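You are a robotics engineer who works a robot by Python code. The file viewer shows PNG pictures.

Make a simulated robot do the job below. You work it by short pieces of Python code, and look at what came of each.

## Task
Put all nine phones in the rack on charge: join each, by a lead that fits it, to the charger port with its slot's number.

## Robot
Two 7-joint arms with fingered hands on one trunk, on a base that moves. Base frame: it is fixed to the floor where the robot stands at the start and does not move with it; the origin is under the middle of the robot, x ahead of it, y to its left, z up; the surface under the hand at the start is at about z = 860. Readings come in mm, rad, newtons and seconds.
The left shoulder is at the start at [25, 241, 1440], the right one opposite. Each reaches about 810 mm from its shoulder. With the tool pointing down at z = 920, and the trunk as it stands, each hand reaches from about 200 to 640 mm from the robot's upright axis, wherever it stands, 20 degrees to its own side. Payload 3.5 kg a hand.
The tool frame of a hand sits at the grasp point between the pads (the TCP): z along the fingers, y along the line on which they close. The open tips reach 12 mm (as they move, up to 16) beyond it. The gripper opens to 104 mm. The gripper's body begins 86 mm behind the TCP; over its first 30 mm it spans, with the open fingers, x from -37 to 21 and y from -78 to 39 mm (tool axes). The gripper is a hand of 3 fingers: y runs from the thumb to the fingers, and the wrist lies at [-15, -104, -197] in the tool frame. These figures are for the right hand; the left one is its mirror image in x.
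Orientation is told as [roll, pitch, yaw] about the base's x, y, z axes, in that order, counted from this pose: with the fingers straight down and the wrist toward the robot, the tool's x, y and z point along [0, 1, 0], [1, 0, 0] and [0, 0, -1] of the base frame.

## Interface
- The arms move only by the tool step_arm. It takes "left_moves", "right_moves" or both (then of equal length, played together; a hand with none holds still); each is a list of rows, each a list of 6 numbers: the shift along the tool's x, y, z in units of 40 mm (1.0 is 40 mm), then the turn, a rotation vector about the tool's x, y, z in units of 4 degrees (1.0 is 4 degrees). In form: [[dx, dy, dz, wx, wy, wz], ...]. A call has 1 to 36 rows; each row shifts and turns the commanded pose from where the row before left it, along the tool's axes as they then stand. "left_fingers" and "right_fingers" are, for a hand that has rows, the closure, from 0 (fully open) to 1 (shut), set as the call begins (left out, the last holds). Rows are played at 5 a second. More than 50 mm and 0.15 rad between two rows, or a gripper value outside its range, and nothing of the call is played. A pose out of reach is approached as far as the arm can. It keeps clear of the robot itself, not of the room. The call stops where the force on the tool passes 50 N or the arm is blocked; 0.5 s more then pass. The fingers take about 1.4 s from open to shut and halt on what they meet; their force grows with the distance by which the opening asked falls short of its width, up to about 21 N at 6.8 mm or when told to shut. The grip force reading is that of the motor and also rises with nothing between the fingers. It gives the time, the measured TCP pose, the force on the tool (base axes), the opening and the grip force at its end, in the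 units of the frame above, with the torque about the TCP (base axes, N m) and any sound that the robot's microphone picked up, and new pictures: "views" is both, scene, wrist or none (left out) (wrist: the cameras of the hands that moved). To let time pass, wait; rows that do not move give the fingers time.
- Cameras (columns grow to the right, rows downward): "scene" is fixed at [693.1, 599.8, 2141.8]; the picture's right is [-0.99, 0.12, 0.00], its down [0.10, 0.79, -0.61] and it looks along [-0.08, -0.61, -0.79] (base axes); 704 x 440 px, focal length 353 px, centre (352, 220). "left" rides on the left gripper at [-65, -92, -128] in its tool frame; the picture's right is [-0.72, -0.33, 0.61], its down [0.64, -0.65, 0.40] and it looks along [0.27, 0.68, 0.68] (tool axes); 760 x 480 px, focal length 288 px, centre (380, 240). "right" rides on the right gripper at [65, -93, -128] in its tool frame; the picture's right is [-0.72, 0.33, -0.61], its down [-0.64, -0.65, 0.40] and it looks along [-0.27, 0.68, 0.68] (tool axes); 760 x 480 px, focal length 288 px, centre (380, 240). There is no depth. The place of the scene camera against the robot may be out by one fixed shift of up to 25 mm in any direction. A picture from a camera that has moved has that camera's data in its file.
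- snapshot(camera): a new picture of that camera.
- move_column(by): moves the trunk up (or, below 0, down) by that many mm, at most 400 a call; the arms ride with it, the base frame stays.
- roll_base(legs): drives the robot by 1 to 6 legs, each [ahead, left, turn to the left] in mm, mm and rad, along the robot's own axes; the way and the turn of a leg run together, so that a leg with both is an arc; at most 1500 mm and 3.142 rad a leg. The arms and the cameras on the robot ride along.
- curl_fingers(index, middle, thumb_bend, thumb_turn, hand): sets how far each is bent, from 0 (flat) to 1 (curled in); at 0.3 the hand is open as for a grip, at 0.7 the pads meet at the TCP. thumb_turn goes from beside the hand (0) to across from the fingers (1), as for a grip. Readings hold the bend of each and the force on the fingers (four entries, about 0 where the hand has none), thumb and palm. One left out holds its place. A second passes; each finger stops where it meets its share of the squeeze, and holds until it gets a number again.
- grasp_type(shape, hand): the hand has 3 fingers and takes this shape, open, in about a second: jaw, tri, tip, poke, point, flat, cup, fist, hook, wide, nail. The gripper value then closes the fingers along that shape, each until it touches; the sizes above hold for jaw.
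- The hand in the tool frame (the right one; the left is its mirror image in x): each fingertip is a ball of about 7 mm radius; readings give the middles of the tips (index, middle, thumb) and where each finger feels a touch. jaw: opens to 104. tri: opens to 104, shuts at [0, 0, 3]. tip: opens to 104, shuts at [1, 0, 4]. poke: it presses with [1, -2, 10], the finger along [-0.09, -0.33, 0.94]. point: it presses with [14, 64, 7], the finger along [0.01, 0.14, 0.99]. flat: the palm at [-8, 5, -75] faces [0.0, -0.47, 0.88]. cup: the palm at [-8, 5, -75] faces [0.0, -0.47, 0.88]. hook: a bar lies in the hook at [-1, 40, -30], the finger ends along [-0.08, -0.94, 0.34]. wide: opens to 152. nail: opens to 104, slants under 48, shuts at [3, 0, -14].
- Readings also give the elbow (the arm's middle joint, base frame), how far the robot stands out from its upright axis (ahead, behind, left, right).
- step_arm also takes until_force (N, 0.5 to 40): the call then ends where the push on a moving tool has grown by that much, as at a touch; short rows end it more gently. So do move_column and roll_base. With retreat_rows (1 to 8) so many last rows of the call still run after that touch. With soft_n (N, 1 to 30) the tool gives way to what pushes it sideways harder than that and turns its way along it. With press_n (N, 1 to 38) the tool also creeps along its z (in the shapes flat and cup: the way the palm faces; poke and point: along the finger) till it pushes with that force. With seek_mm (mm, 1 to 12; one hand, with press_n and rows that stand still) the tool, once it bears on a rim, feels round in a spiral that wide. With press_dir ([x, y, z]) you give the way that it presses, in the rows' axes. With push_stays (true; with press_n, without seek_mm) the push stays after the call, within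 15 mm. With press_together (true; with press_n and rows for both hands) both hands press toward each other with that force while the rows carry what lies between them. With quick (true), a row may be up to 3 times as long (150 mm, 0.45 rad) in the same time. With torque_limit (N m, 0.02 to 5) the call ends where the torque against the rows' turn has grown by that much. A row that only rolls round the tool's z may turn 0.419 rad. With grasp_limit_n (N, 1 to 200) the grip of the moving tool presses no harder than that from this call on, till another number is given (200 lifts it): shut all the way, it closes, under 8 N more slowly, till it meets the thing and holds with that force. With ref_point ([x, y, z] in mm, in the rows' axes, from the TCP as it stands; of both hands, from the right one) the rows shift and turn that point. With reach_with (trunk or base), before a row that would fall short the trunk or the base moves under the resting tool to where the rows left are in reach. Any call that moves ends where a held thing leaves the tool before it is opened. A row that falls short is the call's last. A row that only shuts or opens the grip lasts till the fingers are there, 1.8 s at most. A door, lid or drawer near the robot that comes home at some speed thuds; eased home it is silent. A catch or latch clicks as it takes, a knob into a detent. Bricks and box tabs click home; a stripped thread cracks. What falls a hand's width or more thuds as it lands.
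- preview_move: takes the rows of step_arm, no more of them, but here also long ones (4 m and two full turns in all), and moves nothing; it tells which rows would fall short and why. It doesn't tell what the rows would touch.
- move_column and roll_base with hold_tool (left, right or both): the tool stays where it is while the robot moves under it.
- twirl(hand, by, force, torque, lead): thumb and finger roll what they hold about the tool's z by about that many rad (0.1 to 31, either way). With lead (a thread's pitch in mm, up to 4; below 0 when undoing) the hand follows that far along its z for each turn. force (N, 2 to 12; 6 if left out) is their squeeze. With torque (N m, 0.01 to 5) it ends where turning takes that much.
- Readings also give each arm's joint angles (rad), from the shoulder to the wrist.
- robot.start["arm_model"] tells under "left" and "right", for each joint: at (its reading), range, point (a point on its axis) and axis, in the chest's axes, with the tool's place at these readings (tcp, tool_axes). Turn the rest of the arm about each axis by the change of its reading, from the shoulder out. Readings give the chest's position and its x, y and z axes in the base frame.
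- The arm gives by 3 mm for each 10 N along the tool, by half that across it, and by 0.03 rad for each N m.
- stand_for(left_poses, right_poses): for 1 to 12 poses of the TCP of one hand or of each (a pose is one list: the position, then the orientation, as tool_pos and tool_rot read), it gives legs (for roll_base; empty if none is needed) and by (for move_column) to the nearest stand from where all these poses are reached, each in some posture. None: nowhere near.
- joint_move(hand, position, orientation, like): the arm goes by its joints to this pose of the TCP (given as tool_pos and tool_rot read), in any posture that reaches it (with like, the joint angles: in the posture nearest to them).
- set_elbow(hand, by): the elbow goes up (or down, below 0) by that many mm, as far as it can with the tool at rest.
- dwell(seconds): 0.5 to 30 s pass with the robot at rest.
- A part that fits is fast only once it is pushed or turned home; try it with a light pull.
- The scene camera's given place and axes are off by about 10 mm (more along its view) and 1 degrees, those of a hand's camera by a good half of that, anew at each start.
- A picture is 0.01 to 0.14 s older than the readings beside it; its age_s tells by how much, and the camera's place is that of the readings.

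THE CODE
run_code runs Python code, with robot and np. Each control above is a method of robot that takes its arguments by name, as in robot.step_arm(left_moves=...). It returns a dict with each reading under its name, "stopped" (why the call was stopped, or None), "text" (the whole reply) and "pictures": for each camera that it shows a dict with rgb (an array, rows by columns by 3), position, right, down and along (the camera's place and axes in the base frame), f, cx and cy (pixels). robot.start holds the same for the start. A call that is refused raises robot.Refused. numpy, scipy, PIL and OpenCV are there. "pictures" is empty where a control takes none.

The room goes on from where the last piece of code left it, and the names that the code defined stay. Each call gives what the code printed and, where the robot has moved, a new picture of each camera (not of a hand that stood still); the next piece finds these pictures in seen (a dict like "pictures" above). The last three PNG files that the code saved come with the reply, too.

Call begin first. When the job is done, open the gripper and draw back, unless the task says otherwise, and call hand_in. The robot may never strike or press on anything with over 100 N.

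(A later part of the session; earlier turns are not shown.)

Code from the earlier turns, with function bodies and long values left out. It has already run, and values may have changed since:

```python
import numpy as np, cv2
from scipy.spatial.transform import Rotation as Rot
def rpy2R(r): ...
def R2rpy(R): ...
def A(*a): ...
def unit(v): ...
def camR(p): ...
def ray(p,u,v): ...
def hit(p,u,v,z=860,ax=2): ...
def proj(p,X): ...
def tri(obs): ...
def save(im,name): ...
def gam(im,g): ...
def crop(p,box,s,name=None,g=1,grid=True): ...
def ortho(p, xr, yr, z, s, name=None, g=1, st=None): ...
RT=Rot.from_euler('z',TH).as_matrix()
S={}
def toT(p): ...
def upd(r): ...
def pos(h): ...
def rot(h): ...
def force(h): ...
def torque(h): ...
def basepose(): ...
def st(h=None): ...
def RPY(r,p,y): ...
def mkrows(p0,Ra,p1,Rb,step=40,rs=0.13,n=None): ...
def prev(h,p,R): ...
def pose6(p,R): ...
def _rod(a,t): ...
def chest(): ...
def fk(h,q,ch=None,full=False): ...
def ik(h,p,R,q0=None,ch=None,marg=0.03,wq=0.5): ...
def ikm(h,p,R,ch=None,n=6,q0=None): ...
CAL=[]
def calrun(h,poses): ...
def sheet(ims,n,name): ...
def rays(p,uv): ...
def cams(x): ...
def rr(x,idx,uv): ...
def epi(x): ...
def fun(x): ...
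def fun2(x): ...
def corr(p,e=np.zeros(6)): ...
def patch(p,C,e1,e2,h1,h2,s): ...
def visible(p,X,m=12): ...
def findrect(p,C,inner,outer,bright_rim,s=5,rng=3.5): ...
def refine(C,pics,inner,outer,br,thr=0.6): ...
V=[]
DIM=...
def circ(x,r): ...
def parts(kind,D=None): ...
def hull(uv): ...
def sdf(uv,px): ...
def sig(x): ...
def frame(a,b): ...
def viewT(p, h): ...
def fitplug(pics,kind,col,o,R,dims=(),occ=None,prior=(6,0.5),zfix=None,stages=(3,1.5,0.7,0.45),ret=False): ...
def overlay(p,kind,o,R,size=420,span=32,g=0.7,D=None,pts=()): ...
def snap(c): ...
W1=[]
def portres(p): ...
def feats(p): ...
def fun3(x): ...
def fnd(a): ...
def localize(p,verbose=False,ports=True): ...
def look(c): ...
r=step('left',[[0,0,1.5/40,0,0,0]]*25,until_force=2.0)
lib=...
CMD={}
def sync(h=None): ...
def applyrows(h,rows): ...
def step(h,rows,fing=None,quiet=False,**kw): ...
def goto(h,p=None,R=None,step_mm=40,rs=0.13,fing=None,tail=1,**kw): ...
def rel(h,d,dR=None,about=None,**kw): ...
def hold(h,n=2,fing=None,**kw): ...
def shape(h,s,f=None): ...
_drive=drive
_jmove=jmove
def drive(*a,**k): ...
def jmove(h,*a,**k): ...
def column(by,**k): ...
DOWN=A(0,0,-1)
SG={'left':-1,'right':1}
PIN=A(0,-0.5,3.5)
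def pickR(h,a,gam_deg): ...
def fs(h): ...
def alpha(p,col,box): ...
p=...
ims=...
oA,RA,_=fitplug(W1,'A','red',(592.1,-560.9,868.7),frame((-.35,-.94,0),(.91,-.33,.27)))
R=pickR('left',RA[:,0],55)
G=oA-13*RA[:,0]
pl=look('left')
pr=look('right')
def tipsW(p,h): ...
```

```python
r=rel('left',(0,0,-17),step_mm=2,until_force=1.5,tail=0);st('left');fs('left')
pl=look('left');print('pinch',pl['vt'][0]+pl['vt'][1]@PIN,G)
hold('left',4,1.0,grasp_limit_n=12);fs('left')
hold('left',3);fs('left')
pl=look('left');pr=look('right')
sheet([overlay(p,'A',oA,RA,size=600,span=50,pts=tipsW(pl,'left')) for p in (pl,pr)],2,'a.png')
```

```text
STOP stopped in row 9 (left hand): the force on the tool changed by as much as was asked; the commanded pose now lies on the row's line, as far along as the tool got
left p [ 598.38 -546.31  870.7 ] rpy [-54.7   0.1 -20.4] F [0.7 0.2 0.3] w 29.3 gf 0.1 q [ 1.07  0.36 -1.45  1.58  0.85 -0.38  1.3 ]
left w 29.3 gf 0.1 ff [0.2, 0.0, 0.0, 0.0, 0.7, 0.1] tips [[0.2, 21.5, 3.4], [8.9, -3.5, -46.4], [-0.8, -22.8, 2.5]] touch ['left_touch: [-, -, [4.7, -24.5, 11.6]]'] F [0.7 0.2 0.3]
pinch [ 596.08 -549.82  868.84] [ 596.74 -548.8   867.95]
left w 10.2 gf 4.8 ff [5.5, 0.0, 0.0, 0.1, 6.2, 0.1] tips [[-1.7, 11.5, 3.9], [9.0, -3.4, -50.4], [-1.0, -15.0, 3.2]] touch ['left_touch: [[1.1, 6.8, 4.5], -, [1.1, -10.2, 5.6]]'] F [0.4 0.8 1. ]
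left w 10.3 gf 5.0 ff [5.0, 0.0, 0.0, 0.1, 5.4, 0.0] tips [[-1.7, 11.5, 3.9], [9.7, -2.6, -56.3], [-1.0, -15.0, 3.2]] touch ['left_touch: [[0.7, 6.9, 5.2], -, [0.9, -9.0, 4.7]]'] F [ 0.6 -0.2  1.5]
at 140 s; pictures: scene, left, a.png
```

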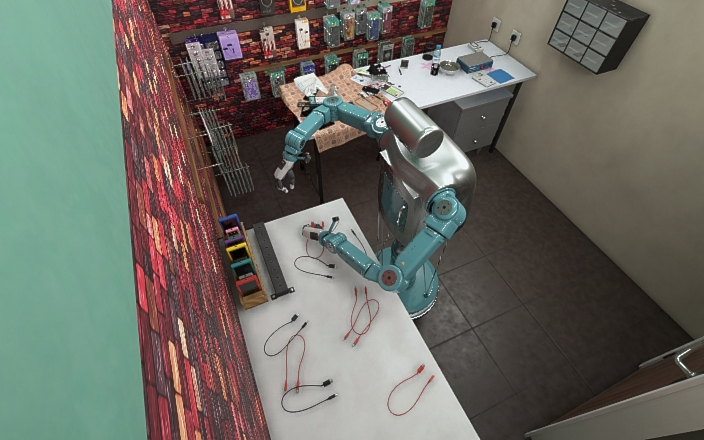

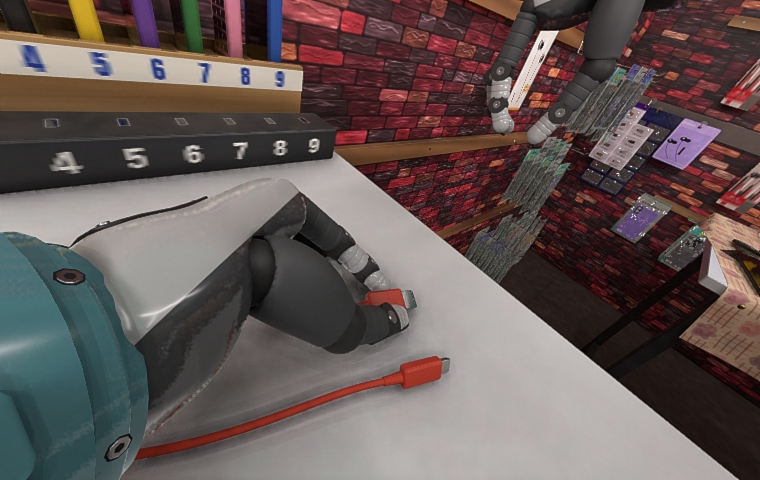

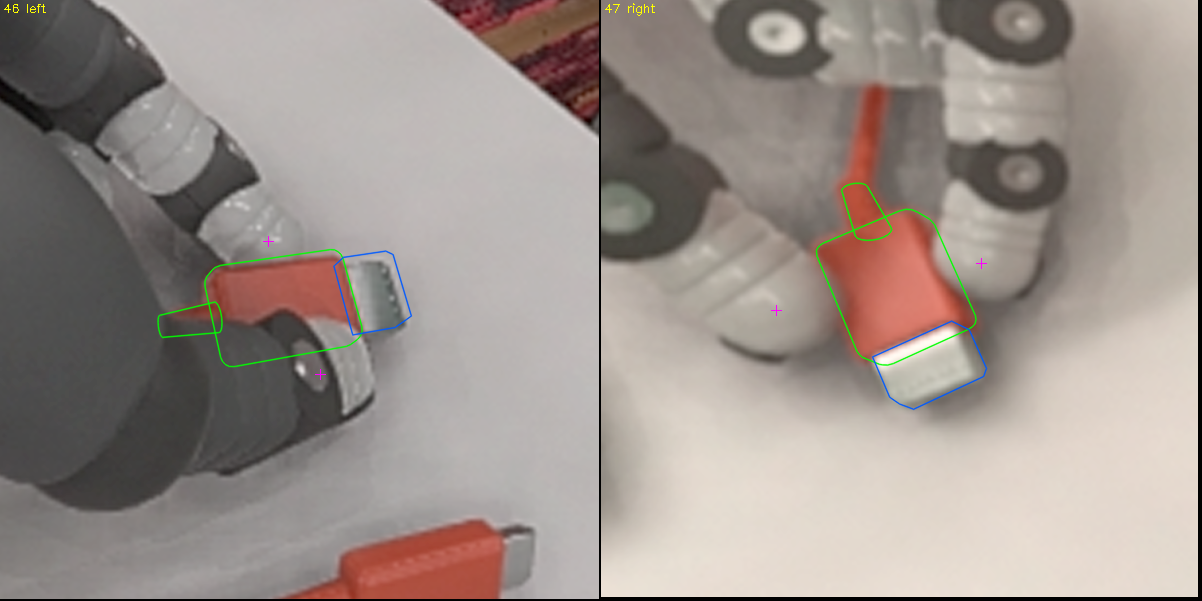

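```python
hold('left',4,1.0,grasp_limit_n=24);fs('left')
rel('left',(0,0,40),step_mm=8,tail=3);fs('left')
pl=look('left');pr=look('right')
o,Rp,rms=fitplug([pl,pr],'A','red',oA+A(0,0,40),RA,stages=(2,1,.5))
tp,tR=pl['vt'];print(tR.T@(o-tp),(tR.T@Rp).T,rms)
sheet([overlay(p,'A',o,Rp,size=600,span=50,pts=tipsW(pl,'left')) for p in (pl,pr)],2,'a.png')
```

```text
left w 8.5 gf 21.3 ff [17.0, 0.0, 0.0, 0.0, 18.7, 0.1] tips [[-1.7, 5.2, 2.3], [9.2, -2.0, -58.5], [-1.8, -10.7, 2.3]] touch ['left_touch: [[0.6, 3.2, 3.7], -, [0.9, -9.7, 6.5]]'] F [ 1.7 -1.4  6. ]
STOP stopped in row 6 (left hand): the held thing left the tool; the commanded pose is now the measured one
left w 0.1 gf 8.5 ff [0.0, 0.0, 0.1, 0.0, 0.0, 0.0] tips [[-1.2, 5.0, 4.2], [8.8, -4.0, -46.6], [-0.4, -6.5, 3.4]] touch [] F [-0.2  0.6 -0.7]
[-11.67   0.94  22.61] [[-0.94 -0.19  0.27]
 [-0.15 -0.47 -0.87]
 [ 0.29 -0.86  0.41]] 0.27584835606512725
at 144 s; pictures: scene, left, a.png
```

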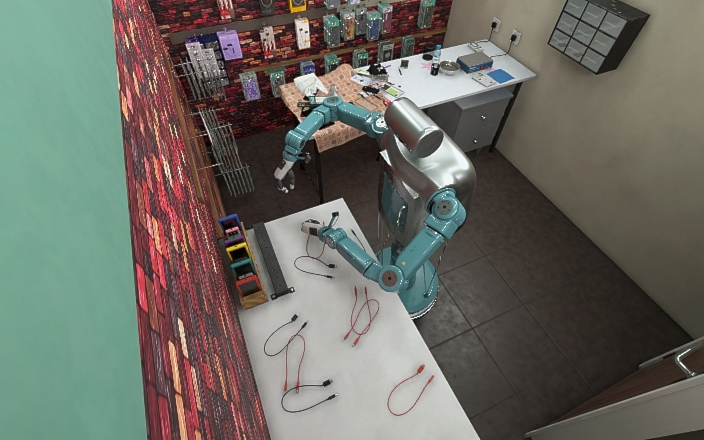

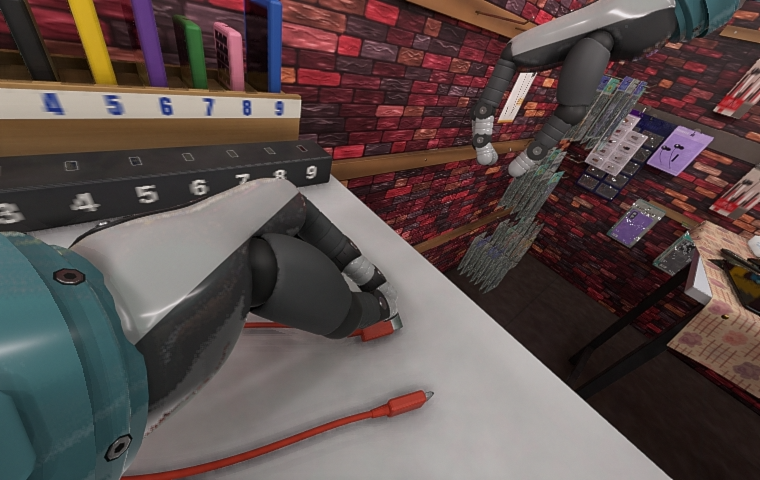

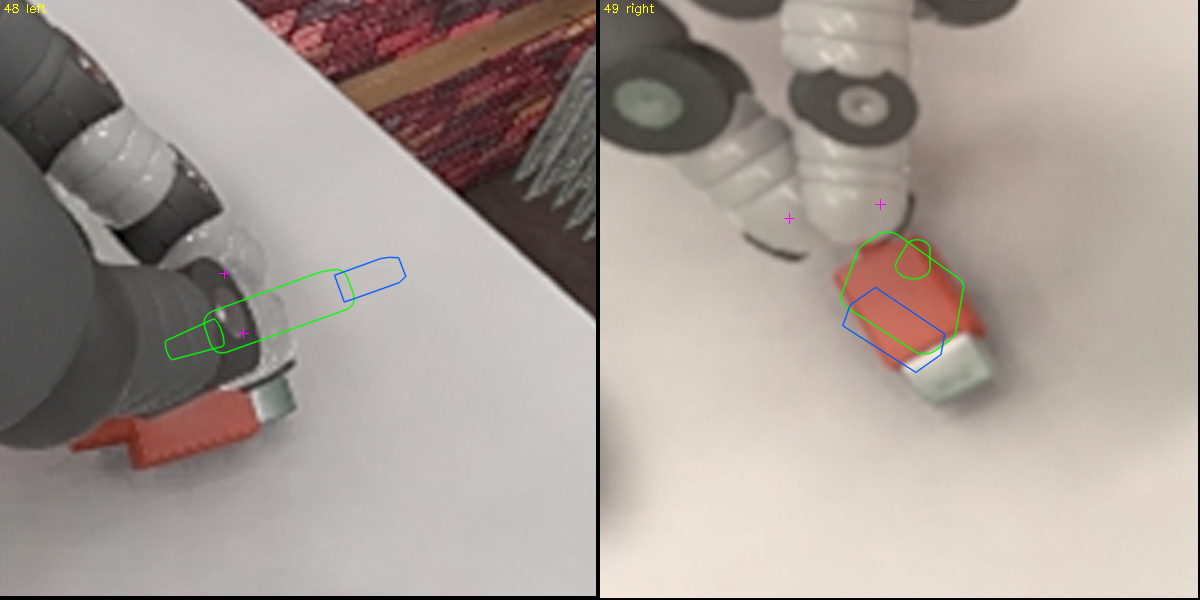

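```python
hold('left',2,0.7)
P2=[]
rel('left',(0,30,30),tail=2);P2.append(look('left'))
goto('left',(590,-440,940),RPY(-10,5,0),tail=2);P2.append(look('left'))
goto('right',(640,-630,940),RPY(5,10,15),tail=2);P2.append(look('right'))
ims=[]
for kind,o,R in [('A',oA,RA),('C',(547.6,-547.5,867.7),frame((-.34,-.94,0),(.37,-.14,.92)))]:
    o,R,rms=fitplug(P2,kind,'red',o,R,stages=(5,3,1.5,.7,.45));print(kind,o,R.T,rms)
    ims+=[overlay(p,kind,o,R,size=400,span=30) for p in P2]
    if kind=='A':oA,RA=o,R
sheet(ims,3,'a.png')
```

```text
A [ 595.74 -563.52  867.67] [[-0.24 -0.97 -0.06]
 [ 0.84 -0.24  0.48]
 [-0.48  0.06  0.87]] 0.1750121978823381
C [ 544.76 -546.38  866.86] [[-0.33 -0.94 -0.02]
 [-0.04 -0.01  1.  ]
 [-0.94  0.33 -0.03]] 0.12193490983573661
at 149 s; pictures: scene, right, left, a.png
```

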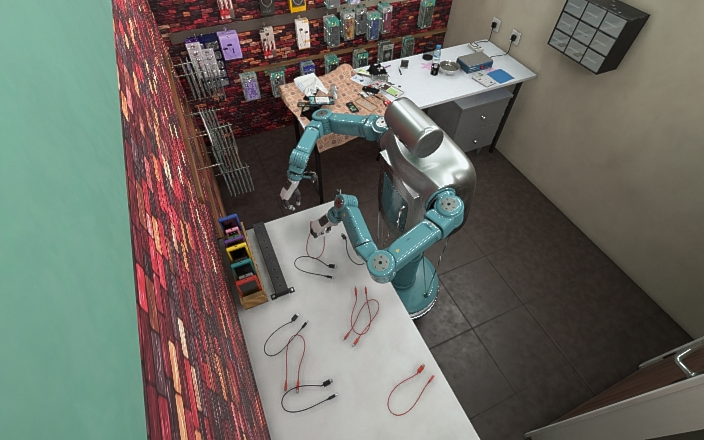

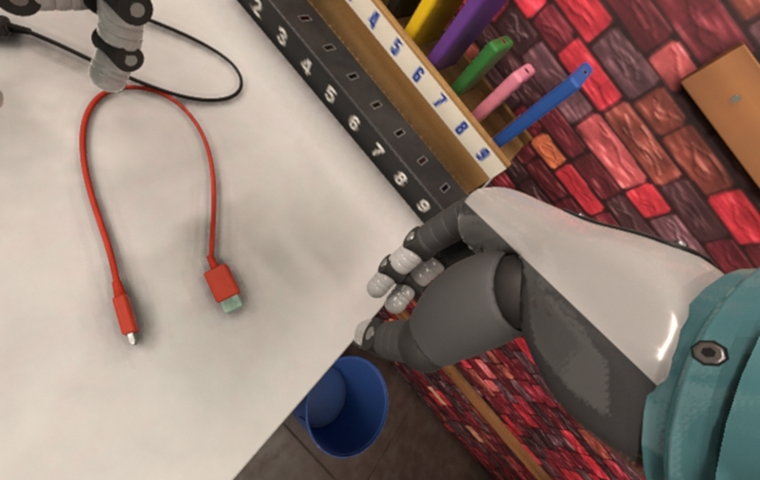

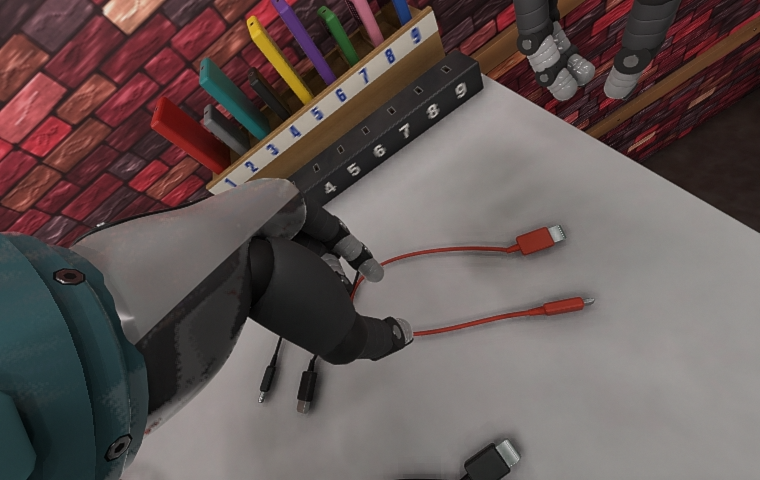

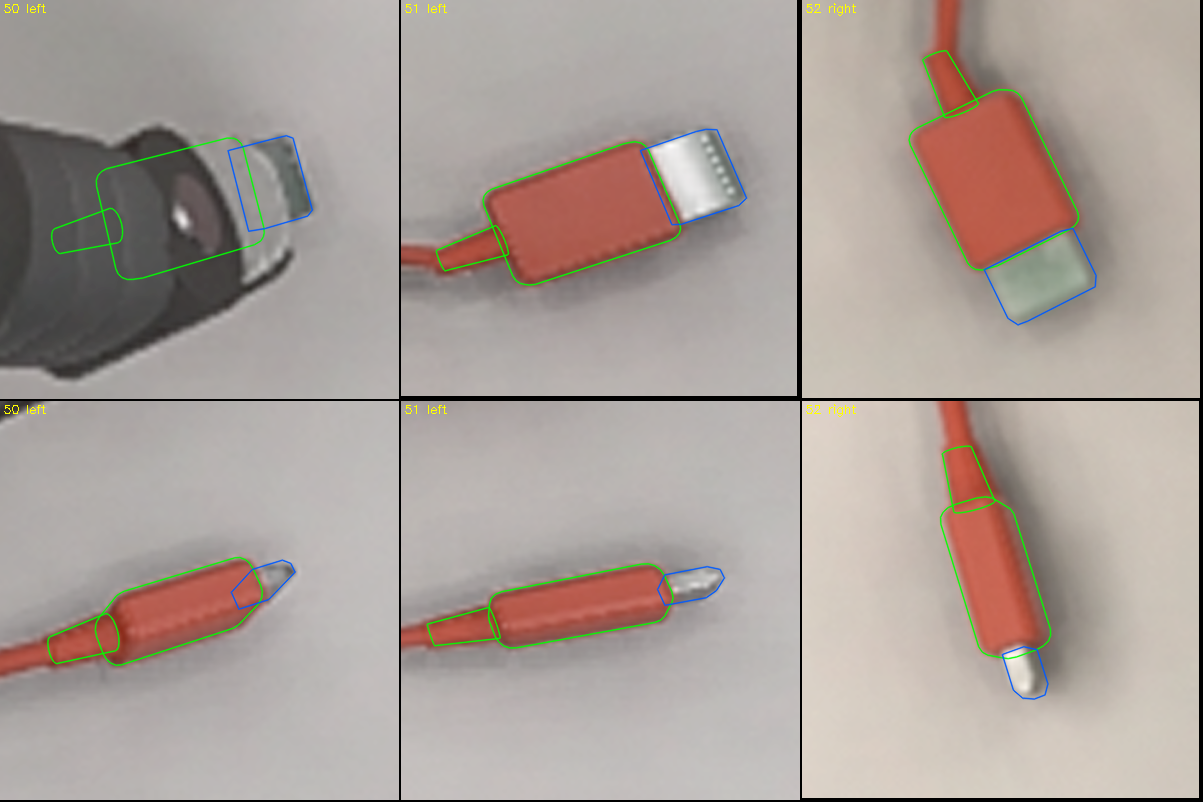

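```python
oA,RA,rms=fitplug(P2[1:],'A','red',oA,RA,stages=(1,.45));print(oA,RA.T,rms)
goto('right',(640,-720,960),RPY(10,5,10))
G=oA-13*RA[:,0];a=unit([*RA[:2,0],0])
R=pickR('left',a,55);R=Rot.from_rotvec(np.radians(3)*np.cross(R[:,1],DOWN)).as_matrix()@R;print(R[:,1])
PIN=A(0,-1,3.5)
hold('left',2,0.76)
goto('left',G-R@PIN+A(0,0,50),R)
goto('left',G-R@PIN+A(0,0,15),R,step_mm=20,tail=2)
pl=look('left');d=G-(pl['vt'][0]+pl['vt'][1]@PIN);print(d);d[2]=0;rel('left',d)
r=rel('left',(0,0,-20),step_mm=2,until_force=3,tail=0);fs('left')
pl=look('left');print('tips',tipsW(pl,'left'),G)
hold('left',4,1.0,grasp_limit_n=10);fs('left')
pl=look('left');print('tips',tipsW(pl,'left'),G)
rel('left',(0,0,25),step_mm=8,tail=3);fs('left')
for i in range(3):
    upd(robot.dwell(seconds=3));fs('left')
pl=look('left');pr=look('right')
sheet([overlay(p,'A',oA+A(0,0,25),RA,size=600,span=50,pts=tipsW(pl,'left')) for p in (pl,pr)],2,'a.png')
```

```text
[ 595.34 -563.36  869.21] [[-0.26 -0.96  0.04]
 [ 0.8  -0.19  0.57]
 [-0.55  0.18  0.82]] 0.07706623572557218
[ 0.96 -0.26 -0.05]
[  0.65   0.55 -15.46]
STOP stopped in row 10 (left hand): the force on the tool changed by as much as was asked; the commanded pose now lies on the row's line, as far along as the tool got
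left w 26.5 gf 0.1 ff [1.7, 0.1, 0.0, 0.0, 0.1, 0.0] tips [[0.2, 18.9, 3.8], [9.7, -4.3, -47.1], [-0.4, -20.6, 2.8]] touch ['left_touch: [[5.2, 19.9, 11.2], -, -]'] F [-0.2 -0.4  2.2]
tips [array([ 618.25, -556.07,  868.44]), array([ 580.36, -545.33,  871.64])] [ 598.73 -550.83  868.69]
left w 12.0 gf 4.7 ff [3.2, 0.1, 0.0, 0.0, 3.0, 0.0] tips [[-0.8, 11.9, 3.3], [8.2, -2.7, -54.8], [0.3, -16.7, 3.6]] touch ['left_touch: [[1.3, 6.3, 4.3], -, [2.7, -11.6, 5.0]]'] F [0.2 0.5 1.6]
tips [array([ 611.84, -554.15,  869.64]), array([ 584.32, -546.3 ,  870.15])] [ 598.73 -550.83  868.69]
STOP stopped in row 4 (left hand): the held thing left the tool; the commanded pose is now the measured one
left w 0.7 gf 0.1 ff [0.1, 0.1, 0.0, 0.1, 0.0, 0.0] tips [[-0.4, 4.7, 4.7], [8.1, -3.8, -47.9], [0.5, -9.1, 2.9]] touch [] F [ 0.7  0.1 -0.4]
left w 0.0 gf 10.6 ff [0.1, 0.1, 0.1, 0.1, 0.0, 0.1] tips [[-2.5, 3.2, 4.6], [8.3, -1.7, -59.1], [1.8, -6.3, 3.2]] touch [] F [ 0.  -0.9 -0.7]
left w 0.0 gf 9.9 ff [0.0, 0.0, 0.0, 0.0, 0.0, 0.1] tips [[-2.5, 3.2, 4.6], [9.5, -3.7, -52.2], [0.8, -8.2, 4.1]] touch [] F [-0.6 -0.1  0.6]
left w 0.0 gf 10.0 ff [0.1, 0.0, 0.1, 0.1, 0.0, 0.0] tips [[-2.5, 3.2, 4.6], [8.9, -4.7, -47.4], [0.8, -8.2, 4.1]] touch [] F [ 0.4  0.5 -0.2]
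at 170 s; pictures: scene, right, left, a.png
```

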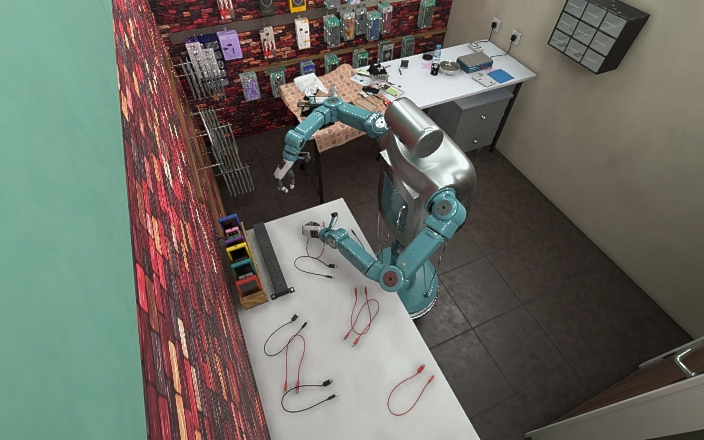

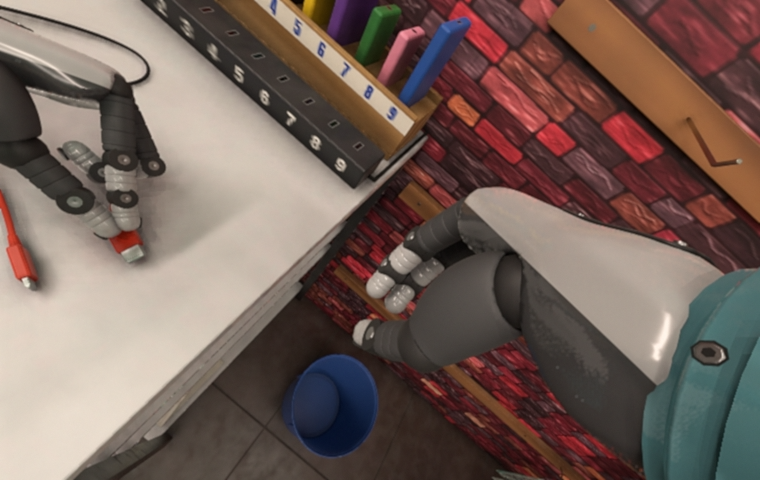

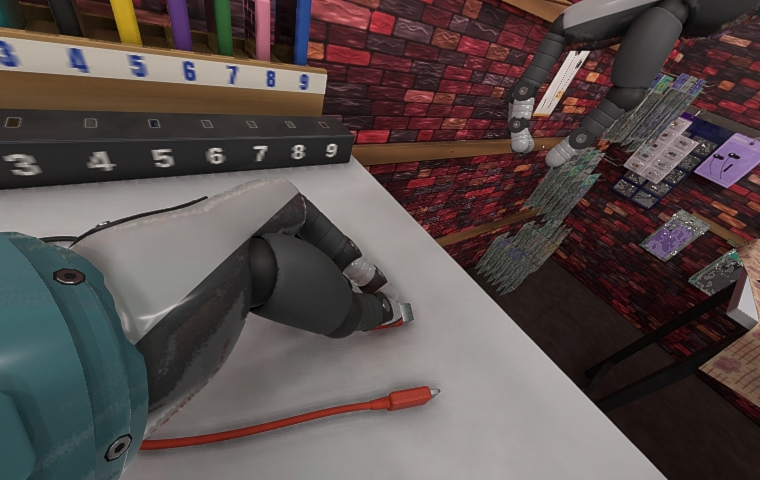

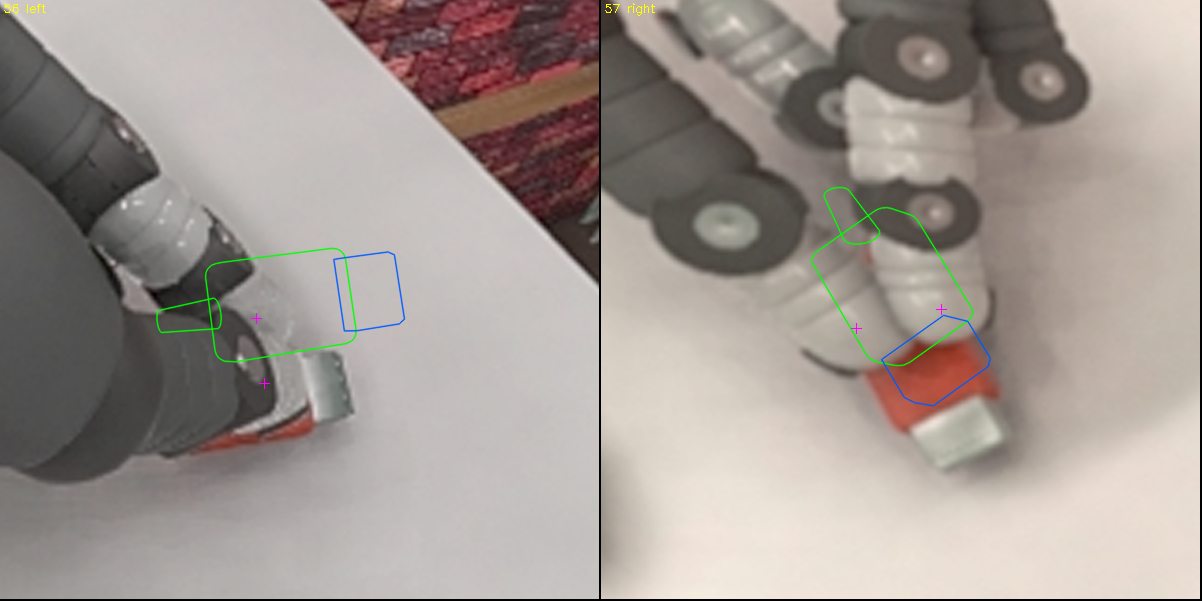

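```python
hold('left',2,0.7)
rel('left',(0,0,40))
goto('left',(590,-450,940),RPY(-10,5,0),tail=2);P2=[look('left')]
goto('right',(640,-630,940),RPY(5,10,15),tail=2);P2.append(look('right'))
oA,RA,rms=fitplug(P2,'A','red',oA,RA,stages=(4,2,1,.45));print(oA,RA.T,rms)
goto('right',(620,-720,920),RPY(20,0,-10))
shape('left','nail',0.73);fs('left')
G=oA-12*RA[:,0];a=unit([*RA[:2,0],0]);R=pickR('left',a,0)
NP=A(-2,0,-14.5)
goto('left',G-R@NP+A(0,0,45),R)
goto('left',G-R@NP+A(0,0,18),R,step_mm=20,tail=2)
pl=look('left');d=G-np.mean(tipsW(pl,'left'),0);print(d);d[2]=0;rel('left',d)
r=rel('left',(0,0,-20),step_mm=2,until_force=2,tail=0);fs('left')
pl=look('left');pr=look('right');print('tips',tipsW(pl,'left'),G)
sheet([overlay(p,'A',oA,RA,size=600,span=50,pts=tipsW(pl,'left')) for p in (pl,pr)],2,'a.png')
```

```text
[ 593.37 -562.74  869.44] [[-0.28 -0.96  0.03]
 [ 0.79 -0.21  0.58]
 [-0.55  0.18  0.82]] 0.07683927204728586
left w 28.6 gf 0.0 ff [0.0, 0.0, 0.1, 0.0, 0.0, 0.0] tips [[-2.8, 21.4, -13.9], [8.9, -4.7, -47.4], [-2.4, -21.7, -14.7]] touch [] F [-0.4  0.2 -0.1]
[  1.11   2.09 -18.96]
STOP stopped in row 8 (left hand): the force on the tool changed by as much as was asked; the commanded pose now lies on the row's line, as far along as the tool got
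left w 28.5 gf 0.0 ff [0.0, 0.1, 0.0, 0.1, 0.4, 0.1] tips [[-2.8, 21.4, -13.9], [8.9, -4.7, -47.4], [-2.4, -21.7, -14.7]] touch ['left_touch: [-, -, [1.5, -47.7, -10.0]]'] F [ 0.3 -0.8  0.9]
tips [array([ 617.69, -555.61,  874.6 ]), array([ 576.39, -543.28,  875.4 ])] [ 596.69 -551.21  869.08]
at 187 s; pictures: scene, right, left, a.png
```

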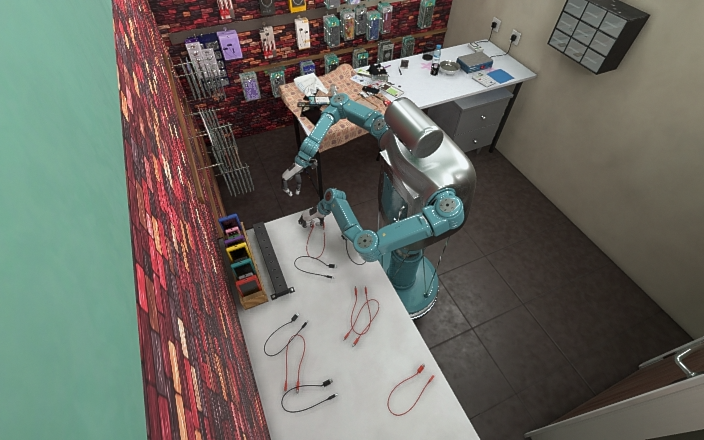

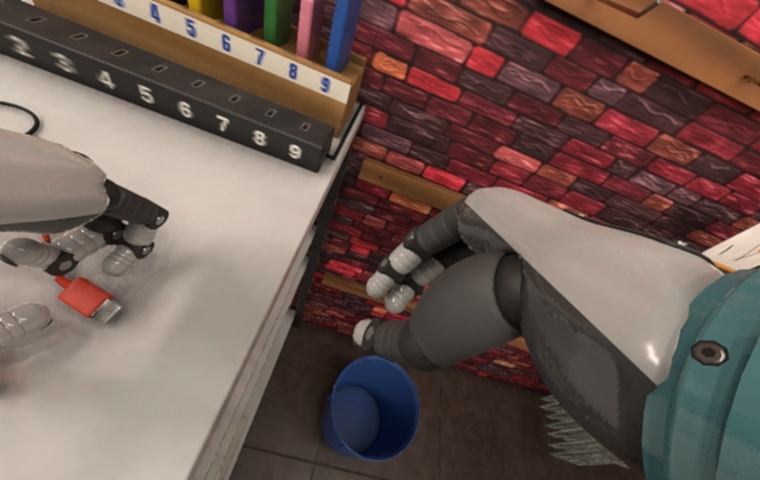

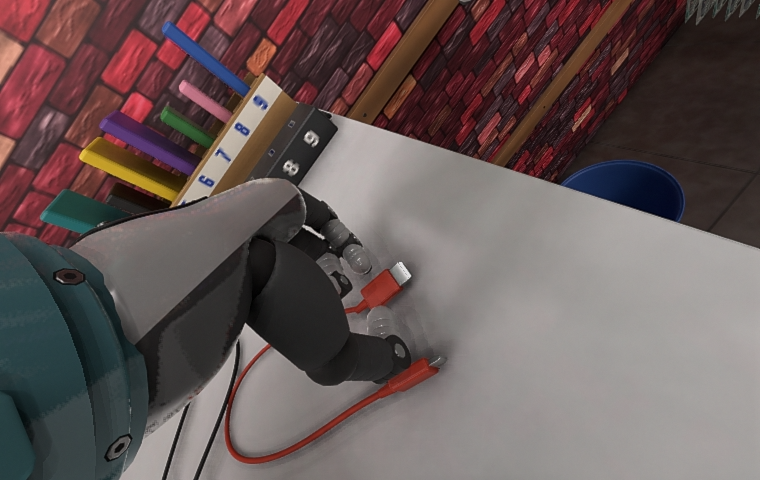

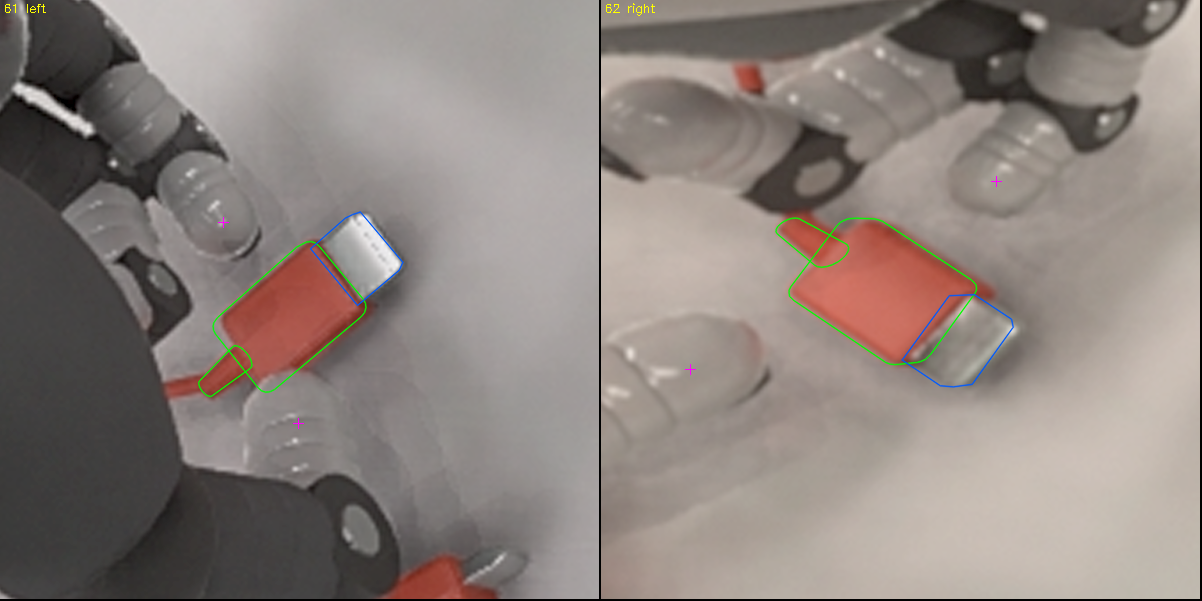

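```python
hold('left',6,press_n=3);fs('left')
pl=look('left');pr=look('right');print('tips',tipsW(pl,'left'),G)
ims=[overlay(p,'A',oA,RA,size=450,span=45,pts=tipsW(pl,'left')) for p in (pl,pr)]
hold('left',6,1.0,press_n=3,grasp_limit_n=5);fs('left')
pl=look('left');pr=look('right');print('tips',tipsW(pl,'left'),G)
ims+=[overlay(p,'A',oA,RA,size=450,span=45,pts=tipsW(pl,'left')) for p in (pl,pr)]
sheet(ims,2,'a.png')
```

```text
left w 28.6 gf 0.0 ff [0.1, 0.0, 0.0, 0.1, 0.0, 0.1] tips [[-2.8, 21.4, -13.9], [8.9, -4.7, -47.4], [-2.4, -21.7, -14.7]] touch [] F [-0.4 -0.5 -0.3]
tips [array([ 617.89, -554.57,  869.61]), array([ 576.6 , -542.22,  870.38])] [ 596.69 -551.21  869.08]
left w 10.7 gf 5.3 ff [5.4, 0.0, 0.0, 0.0, 6.3, 0.0] tips [[-3.4, 11.6, -13.3], [8.1, -2.8, -56.1], [-2.9, -14.6, -14.8]] touch ['left_touch: [[-3.5, 6.5, -11.6], -, [-0.8, -9.0, -10.6]]'] F [-0.6 -0.1  3.5]
tips [array([ 607.92, -552.83,  868.36]), array([ 582.89, -545.07,  869.81])] [ 596.69 -551.21  869.08]
at 191 s; pictures: scene, left, a.png
```

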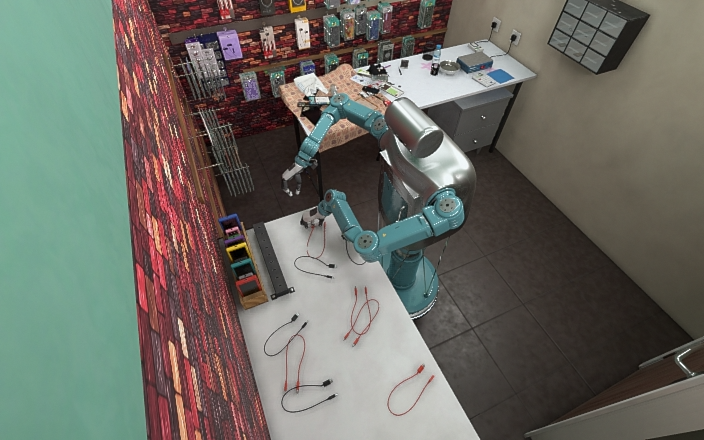

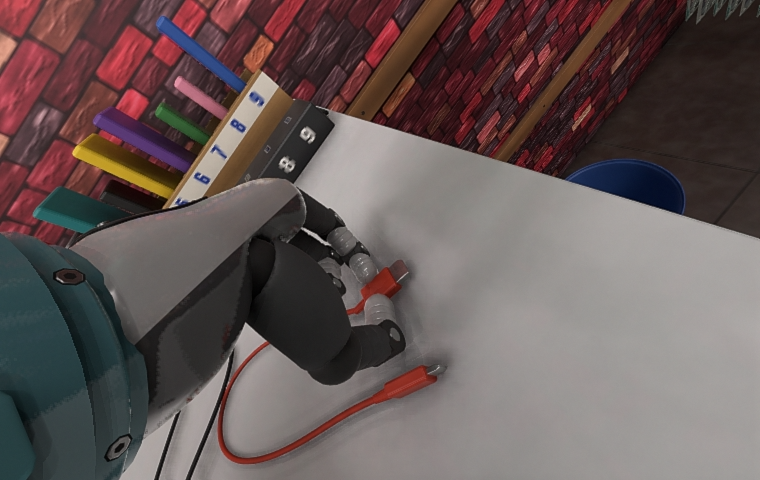

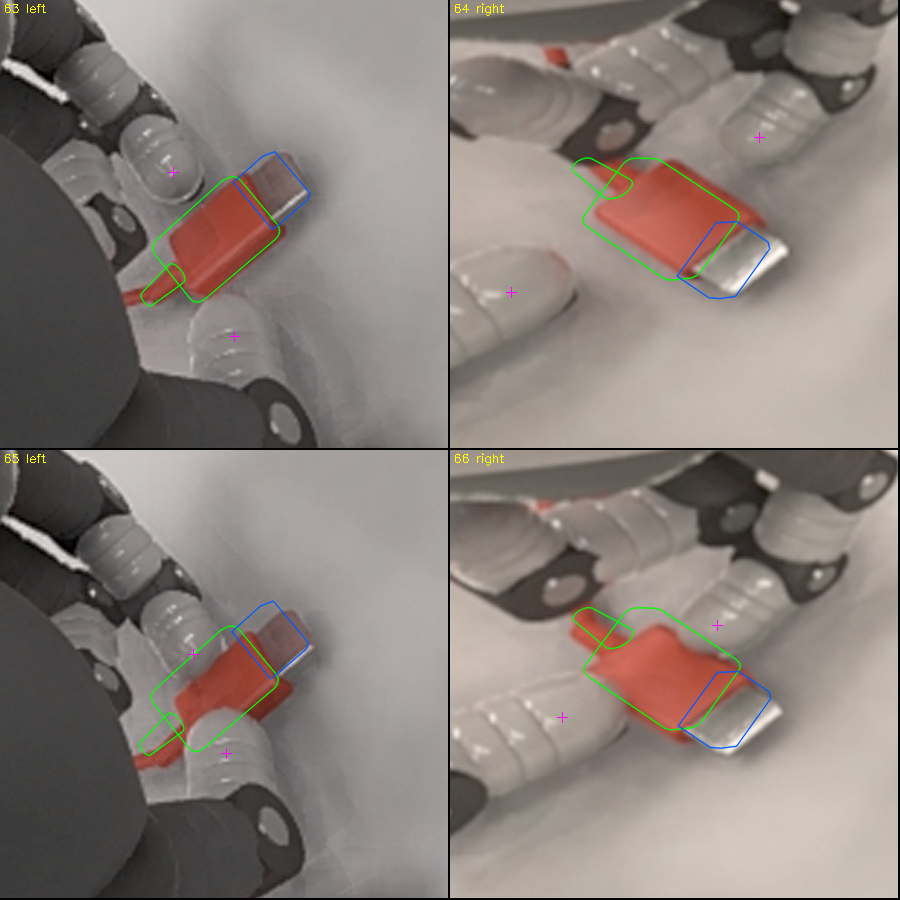

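```python
hold('left',3,0.75);fs('left')
r=rel('left',(0,0,-12),step_mm=1,until_force=3,tail=0);fs('left')
hold('left',5,press_n=3);fs('left')
pl=look('left');pr=look('right');print('tips',tipsW(pl,'left'),G)
o,R_,rms=fitplug([pl,pr],'A','red',oA,RA,stages=(2,1,.5));print(o,R_.T,rms)
ims=[overlay(p,'A',o,R_,size=450,span=45,pts=tipsW(pl,'left')) for p in (pl,pr)]
hold('left',6,1.0,press_n=3,grasp_limit_n=5);fs('left')
pl=look('left');pr=look('right');print('tips',tipsW(pl,'left'),G)
ims+=[overlay(p,'A',o,R_,size=450,span=45,pts=tipsW(pl,'left')) for p in (pl,pr)]
for i in range(4):
    rel('left',(0,0,3),tail=1);fs('left')
pl=look('left');pr=look('right');print('tips',tipsW(pl,'left'),G)
ims+=[overlay(p,'A',o+A(0,0,12),R_,size=450,span=45,pts=tipsW(pl,'left')) for p in (pl,pr)]
sheet(ims,2,'a.png')
```

```text
left w 27.8 gf 0.0 ff [0.0, 0.0, 0.1, 0.0, 0.0, 0.0] tips [[-2.6, 21.0, -14.0], [9.3, -4.0, -47.5], [-2.1, -21.0, -14.9]] touch [] F [-0.1  0.1 -1.2]
STOP stopped in row 3 (left hand): the force on the tool changed by as much as was asked; the commanded pose now lies on the row's line, as far along as the tool got
left w 27.5 gf 0.0 ff [0.6, 0.0, 0.0, 0.0, 0.1, 0.1] tips [[-2.5, 19.4, -14.1], [9.3, -4.0, -47.5], [-2.1, -21.0, -14.9]] touch ['left_touch: [[-6.4, 16.5, -7.7], -, -]'] F [-0.1  0.3  0.9]
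left w 25.3 gf 0.1 ff [2.5, 0.0, 0.1, 0.0, 0.0, 0.0] tips [[-2.5, 19.4, -14.1], [9.3, -4.0, -47.5], [-2.1, -21.0, -14.9]] touch ['left_touch: [[-6.3, 16.0, -7.1], -, -]'] F [-0.2  0.5  2.6]
tips [array([ 616.38, -554.5 ,  867.53]), array([ 577.67, -542.91,  868.2 ])] [ 596.69 -551.21  869.08]
[ 593.06 -562.79  865.35] [[-0.21 -0.98  0.  ]
 [ 0.98 -0.21 -0.03]
 [ 0.03 -0.    1.  ]] 0.11770752794101101
left w 12.6 gf 4.6 ff [8.2, 0.0, 0.0, 0.0, 5.3, 0.0] tips [[-2.7, 12.3, -14.3], [8.6, -2.9, -56.0], [-2.6, -14.8, -15.3]] touch ['left_touch: [[-2.7, 10.7, -10.2], -, [-1.9, -9.1, -14.1]]'] F [-0.1  0.6  3.5]
tips [array([ 609.11, -552.63,  867.18]), array([ 583.1 , -545.  ,  868.09])] [ 596.69 -551.21  869.08]
left w 12.1 gf 4.9 ff [3.8, 0.0, 0.0, 0.0, 3.9, 0.0] tips [[-2.5, 13.3, -14.3], [8.6, -2.9, -56.0], [-2.6, -14.8, -15.3]] touch ['left_touch: [[-2.5, 7.3, -12.9], -, [-2.2, -8.6, -14.0]]'] F [ 1.  -0.4  0.4]
left w 12.0 gf 5.2 ff [3.9, 0.0, 0.0, 0.1, 3.9, 0.0] tips [[-2.5, 13.3, -14.3], [8.6, -2.9, -56.0], [-2.6, -14.8, -15.3]] touch ['left_touch: [[-3.8, 8.5, -13.6], -, [-2.2, -8.9, -15.2]]'] F [-1.   0.5  0. ]
left w 12.0 gf 4.8 ff [3.9, 0.0, 0.0, 0.0, 4.0, 0.0] tips [[-2.5, 13.3, -14.3], [8.6, -2.9, -56.0], [-2.6, -14.8, -15.3]] touch ['left_touch: [[-3.6, 7.9, -13.7], -, [-1.3, -8.7, -14.8]]'] F [ 0.2 -1.3 -0.2]
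left w 12.0 gf 5.0 ff [4.2, 0.1, 0.1, 0.0, 4.2, 0.1] tips [[-2.5, 13.3, -14.3], [8.6, -2.9, -56.0], [-2.6, -14.8, -15.3]] touch ['left_touch: [[-3.3, 7.7, -13.1], -, [-0.9, -9.5, -14.1]]'] F [ 0.3 -0.6 -0.7]
tips [array([ 610.54, -553.05,  878.26]), array([ 583.52, -545.34,  879.21])] [ 596.69 -551.21  869.08]
at 199 s; pictures: scene, left, a.png
```

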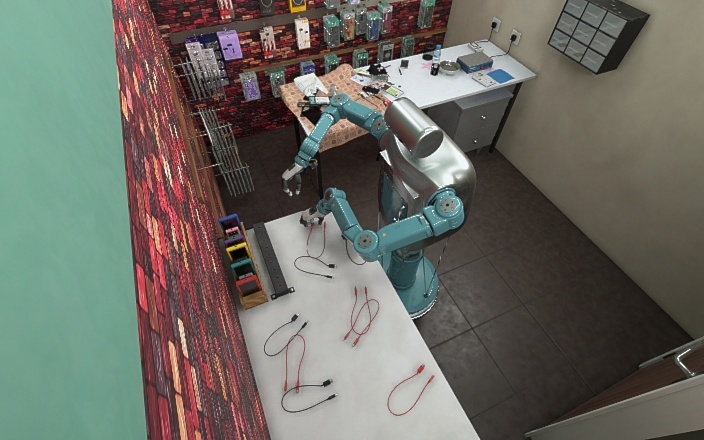

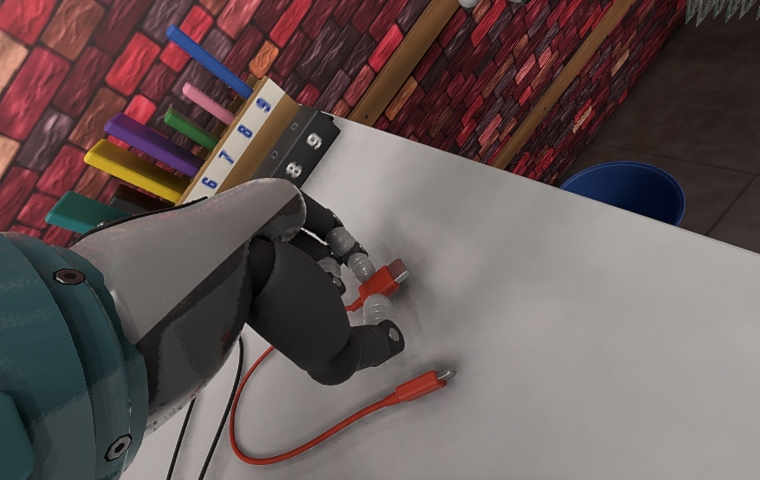

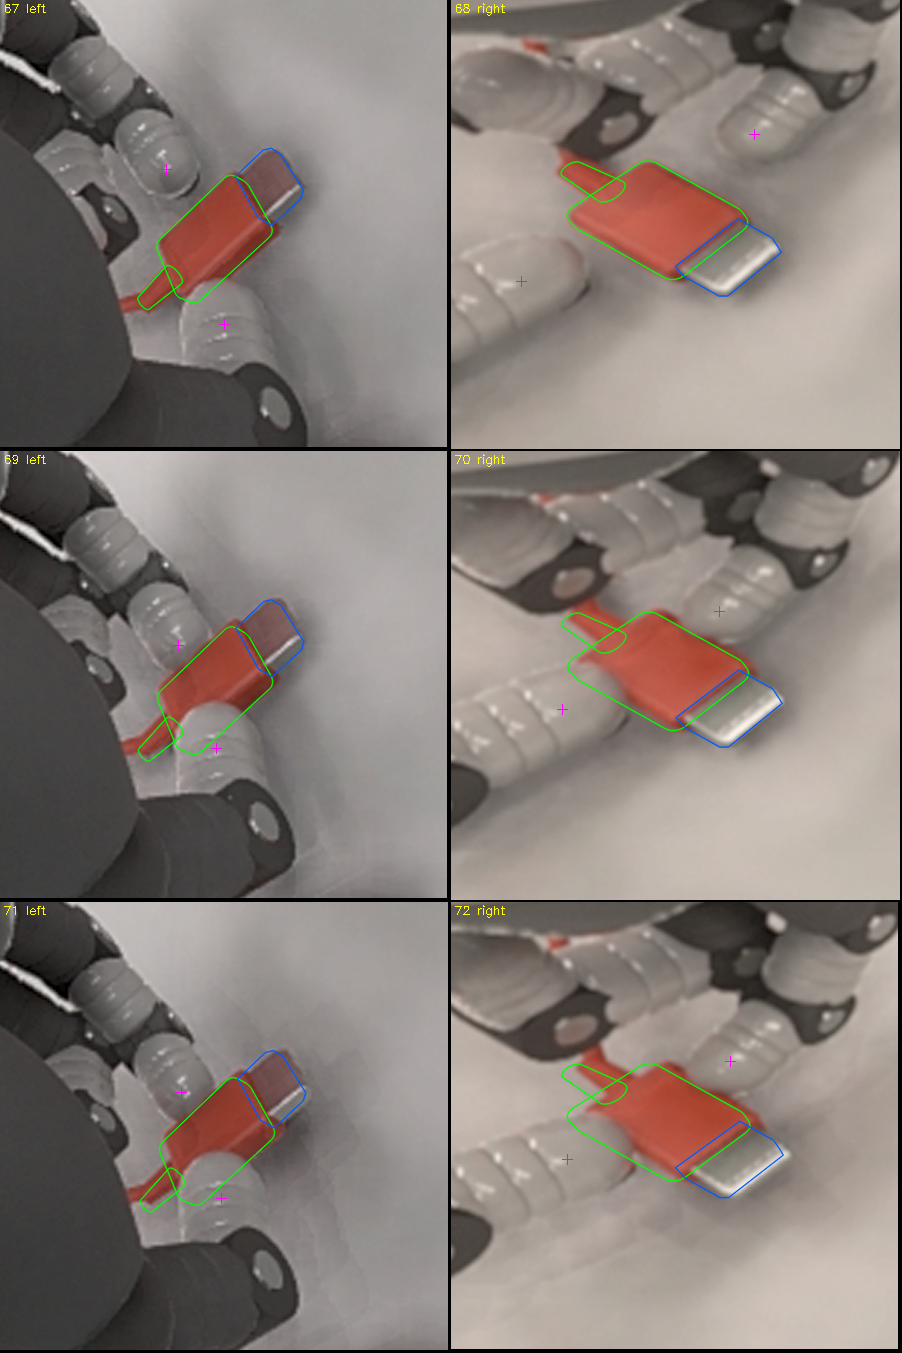

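```python
rel('left',(0,0,15),step_mm=8);fs('left')
ims=[]
def inhand(h,pics,kind,col,oT,RT_,**kw):
    qs=[viewT(p,h) for p in pics]
    return fitplug(qs,kind,col,oT,RT_,**kw)+(qs,)
for lim in (5,8,11,14):
    hold('left',4,1.0,grasp_limit_n=lim);fs('left')
    if S['left_grip_width']<9:break
upd(robot.dwell(seconds=4));fs('left')
pl=look('left');pr=look('right')
oT,RTp,rms,qs=inhand('left',[pl,pr],'A','red',(-14.5,0,-12),frame((-1,0,0),(0,1,0)),stages=(2,1,.5));print(oT,RTp.T,rms)
sheet([overlay(q,'A',oT,RTp,size=500,span=35,pts=pl['tips']['left'][[0,2]]) for q in qs],2,'a.png')
```

```text
left w 12.1 gf 5.1 ff [4.5, 0.1, 0.1, 0.1, 4.5, 0.1] tips [[-3.0, 11.8, -14.3], [9.6, -3.0, -56.6], [-2.6, -14.8, -15.3]] touch ['left_touch: [[-3.2, 7.1, -13.3], -, [-1.0, -8.6, -15.5]]'] F [ 0.1 -0.5 -0.7]
left w 12.1 gf 5.2 ff [4.5, 0.0, 0.0, 0.1, 4.4, 0.0] tips [[-3.0, 11.8, -14.3], [9.6, -3.0, -56.6], [-2.6, -14.8, -15.3]] touch ['left_touch: [[-3.1, 6.4, -13.6], -, [-2.4, -9.4, -14.4]]'] F [-0.3  0.9 -0.8]
left w 10.9 gf 7.8 ff [7.8, 0.1, 0.0, 0.0, 7.9, 0.0] tips [[-3.0, 11.8, -14.3], [9.0, -2.3, -58.7], [-4.3, -14.3, -15.2]] touch ['left_touch: [[-2.1, 6.4, -13.2], -, [-2.9, -8.4, -14.3]]'] F [ 0.1 -0.4 -0.4]
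left w 9.9 gf 10.7 ff [10.5, 0.0, 0.0, 0.0, 11.4, 0.0] tips [[-3.1, 11.0, -12.8], [9.0, -2.3, -58.7], [-3.7, -14.0, -15.4]] touch ['left_touch: [[-3.4, 6.1, -13.0], -, [-3.1, -8.9, -14.6]]'] F [-0.3  0.2 -0.1]
left w 9.9 gf 13.7 ff [12.5, 0.1, 0.2, 0.1, 12.8, 0.0] tips [[-3.1, 11.0, -12.8], [9.0, -2.3, -58.7], [-3.6, -14.6, -15.6]] touch ['left_touch: [[-1.8, 7.1, -11.5], -, [-2.7, -8.8, -14.7]]'] F [-0.1 -0.6  0.6]
left w 9.8 gf 13.6 ff [13.2, 0.1, 0.0, 0.0, 13.1, 0.0] tips [[-4.0, 10.6, -13.9], [9.0, -2.3, -58.7], [-3.6, -14.6, -15.6]] touch ['left_touch: [[-1.4, 6.7, -11.9], -, [-3.0, -8.7, -13.7]]'] F [ 0.4 -0.1 -0.3]
[-17.93   0.6  -12.35] [[-1.    0.07  0.04]
 [ 0.08  0.95  0.31]
 [-0.01  0.31 -0.95]] 0.19115863504747088
at 208 s; pictures: scene, left, a.png
```

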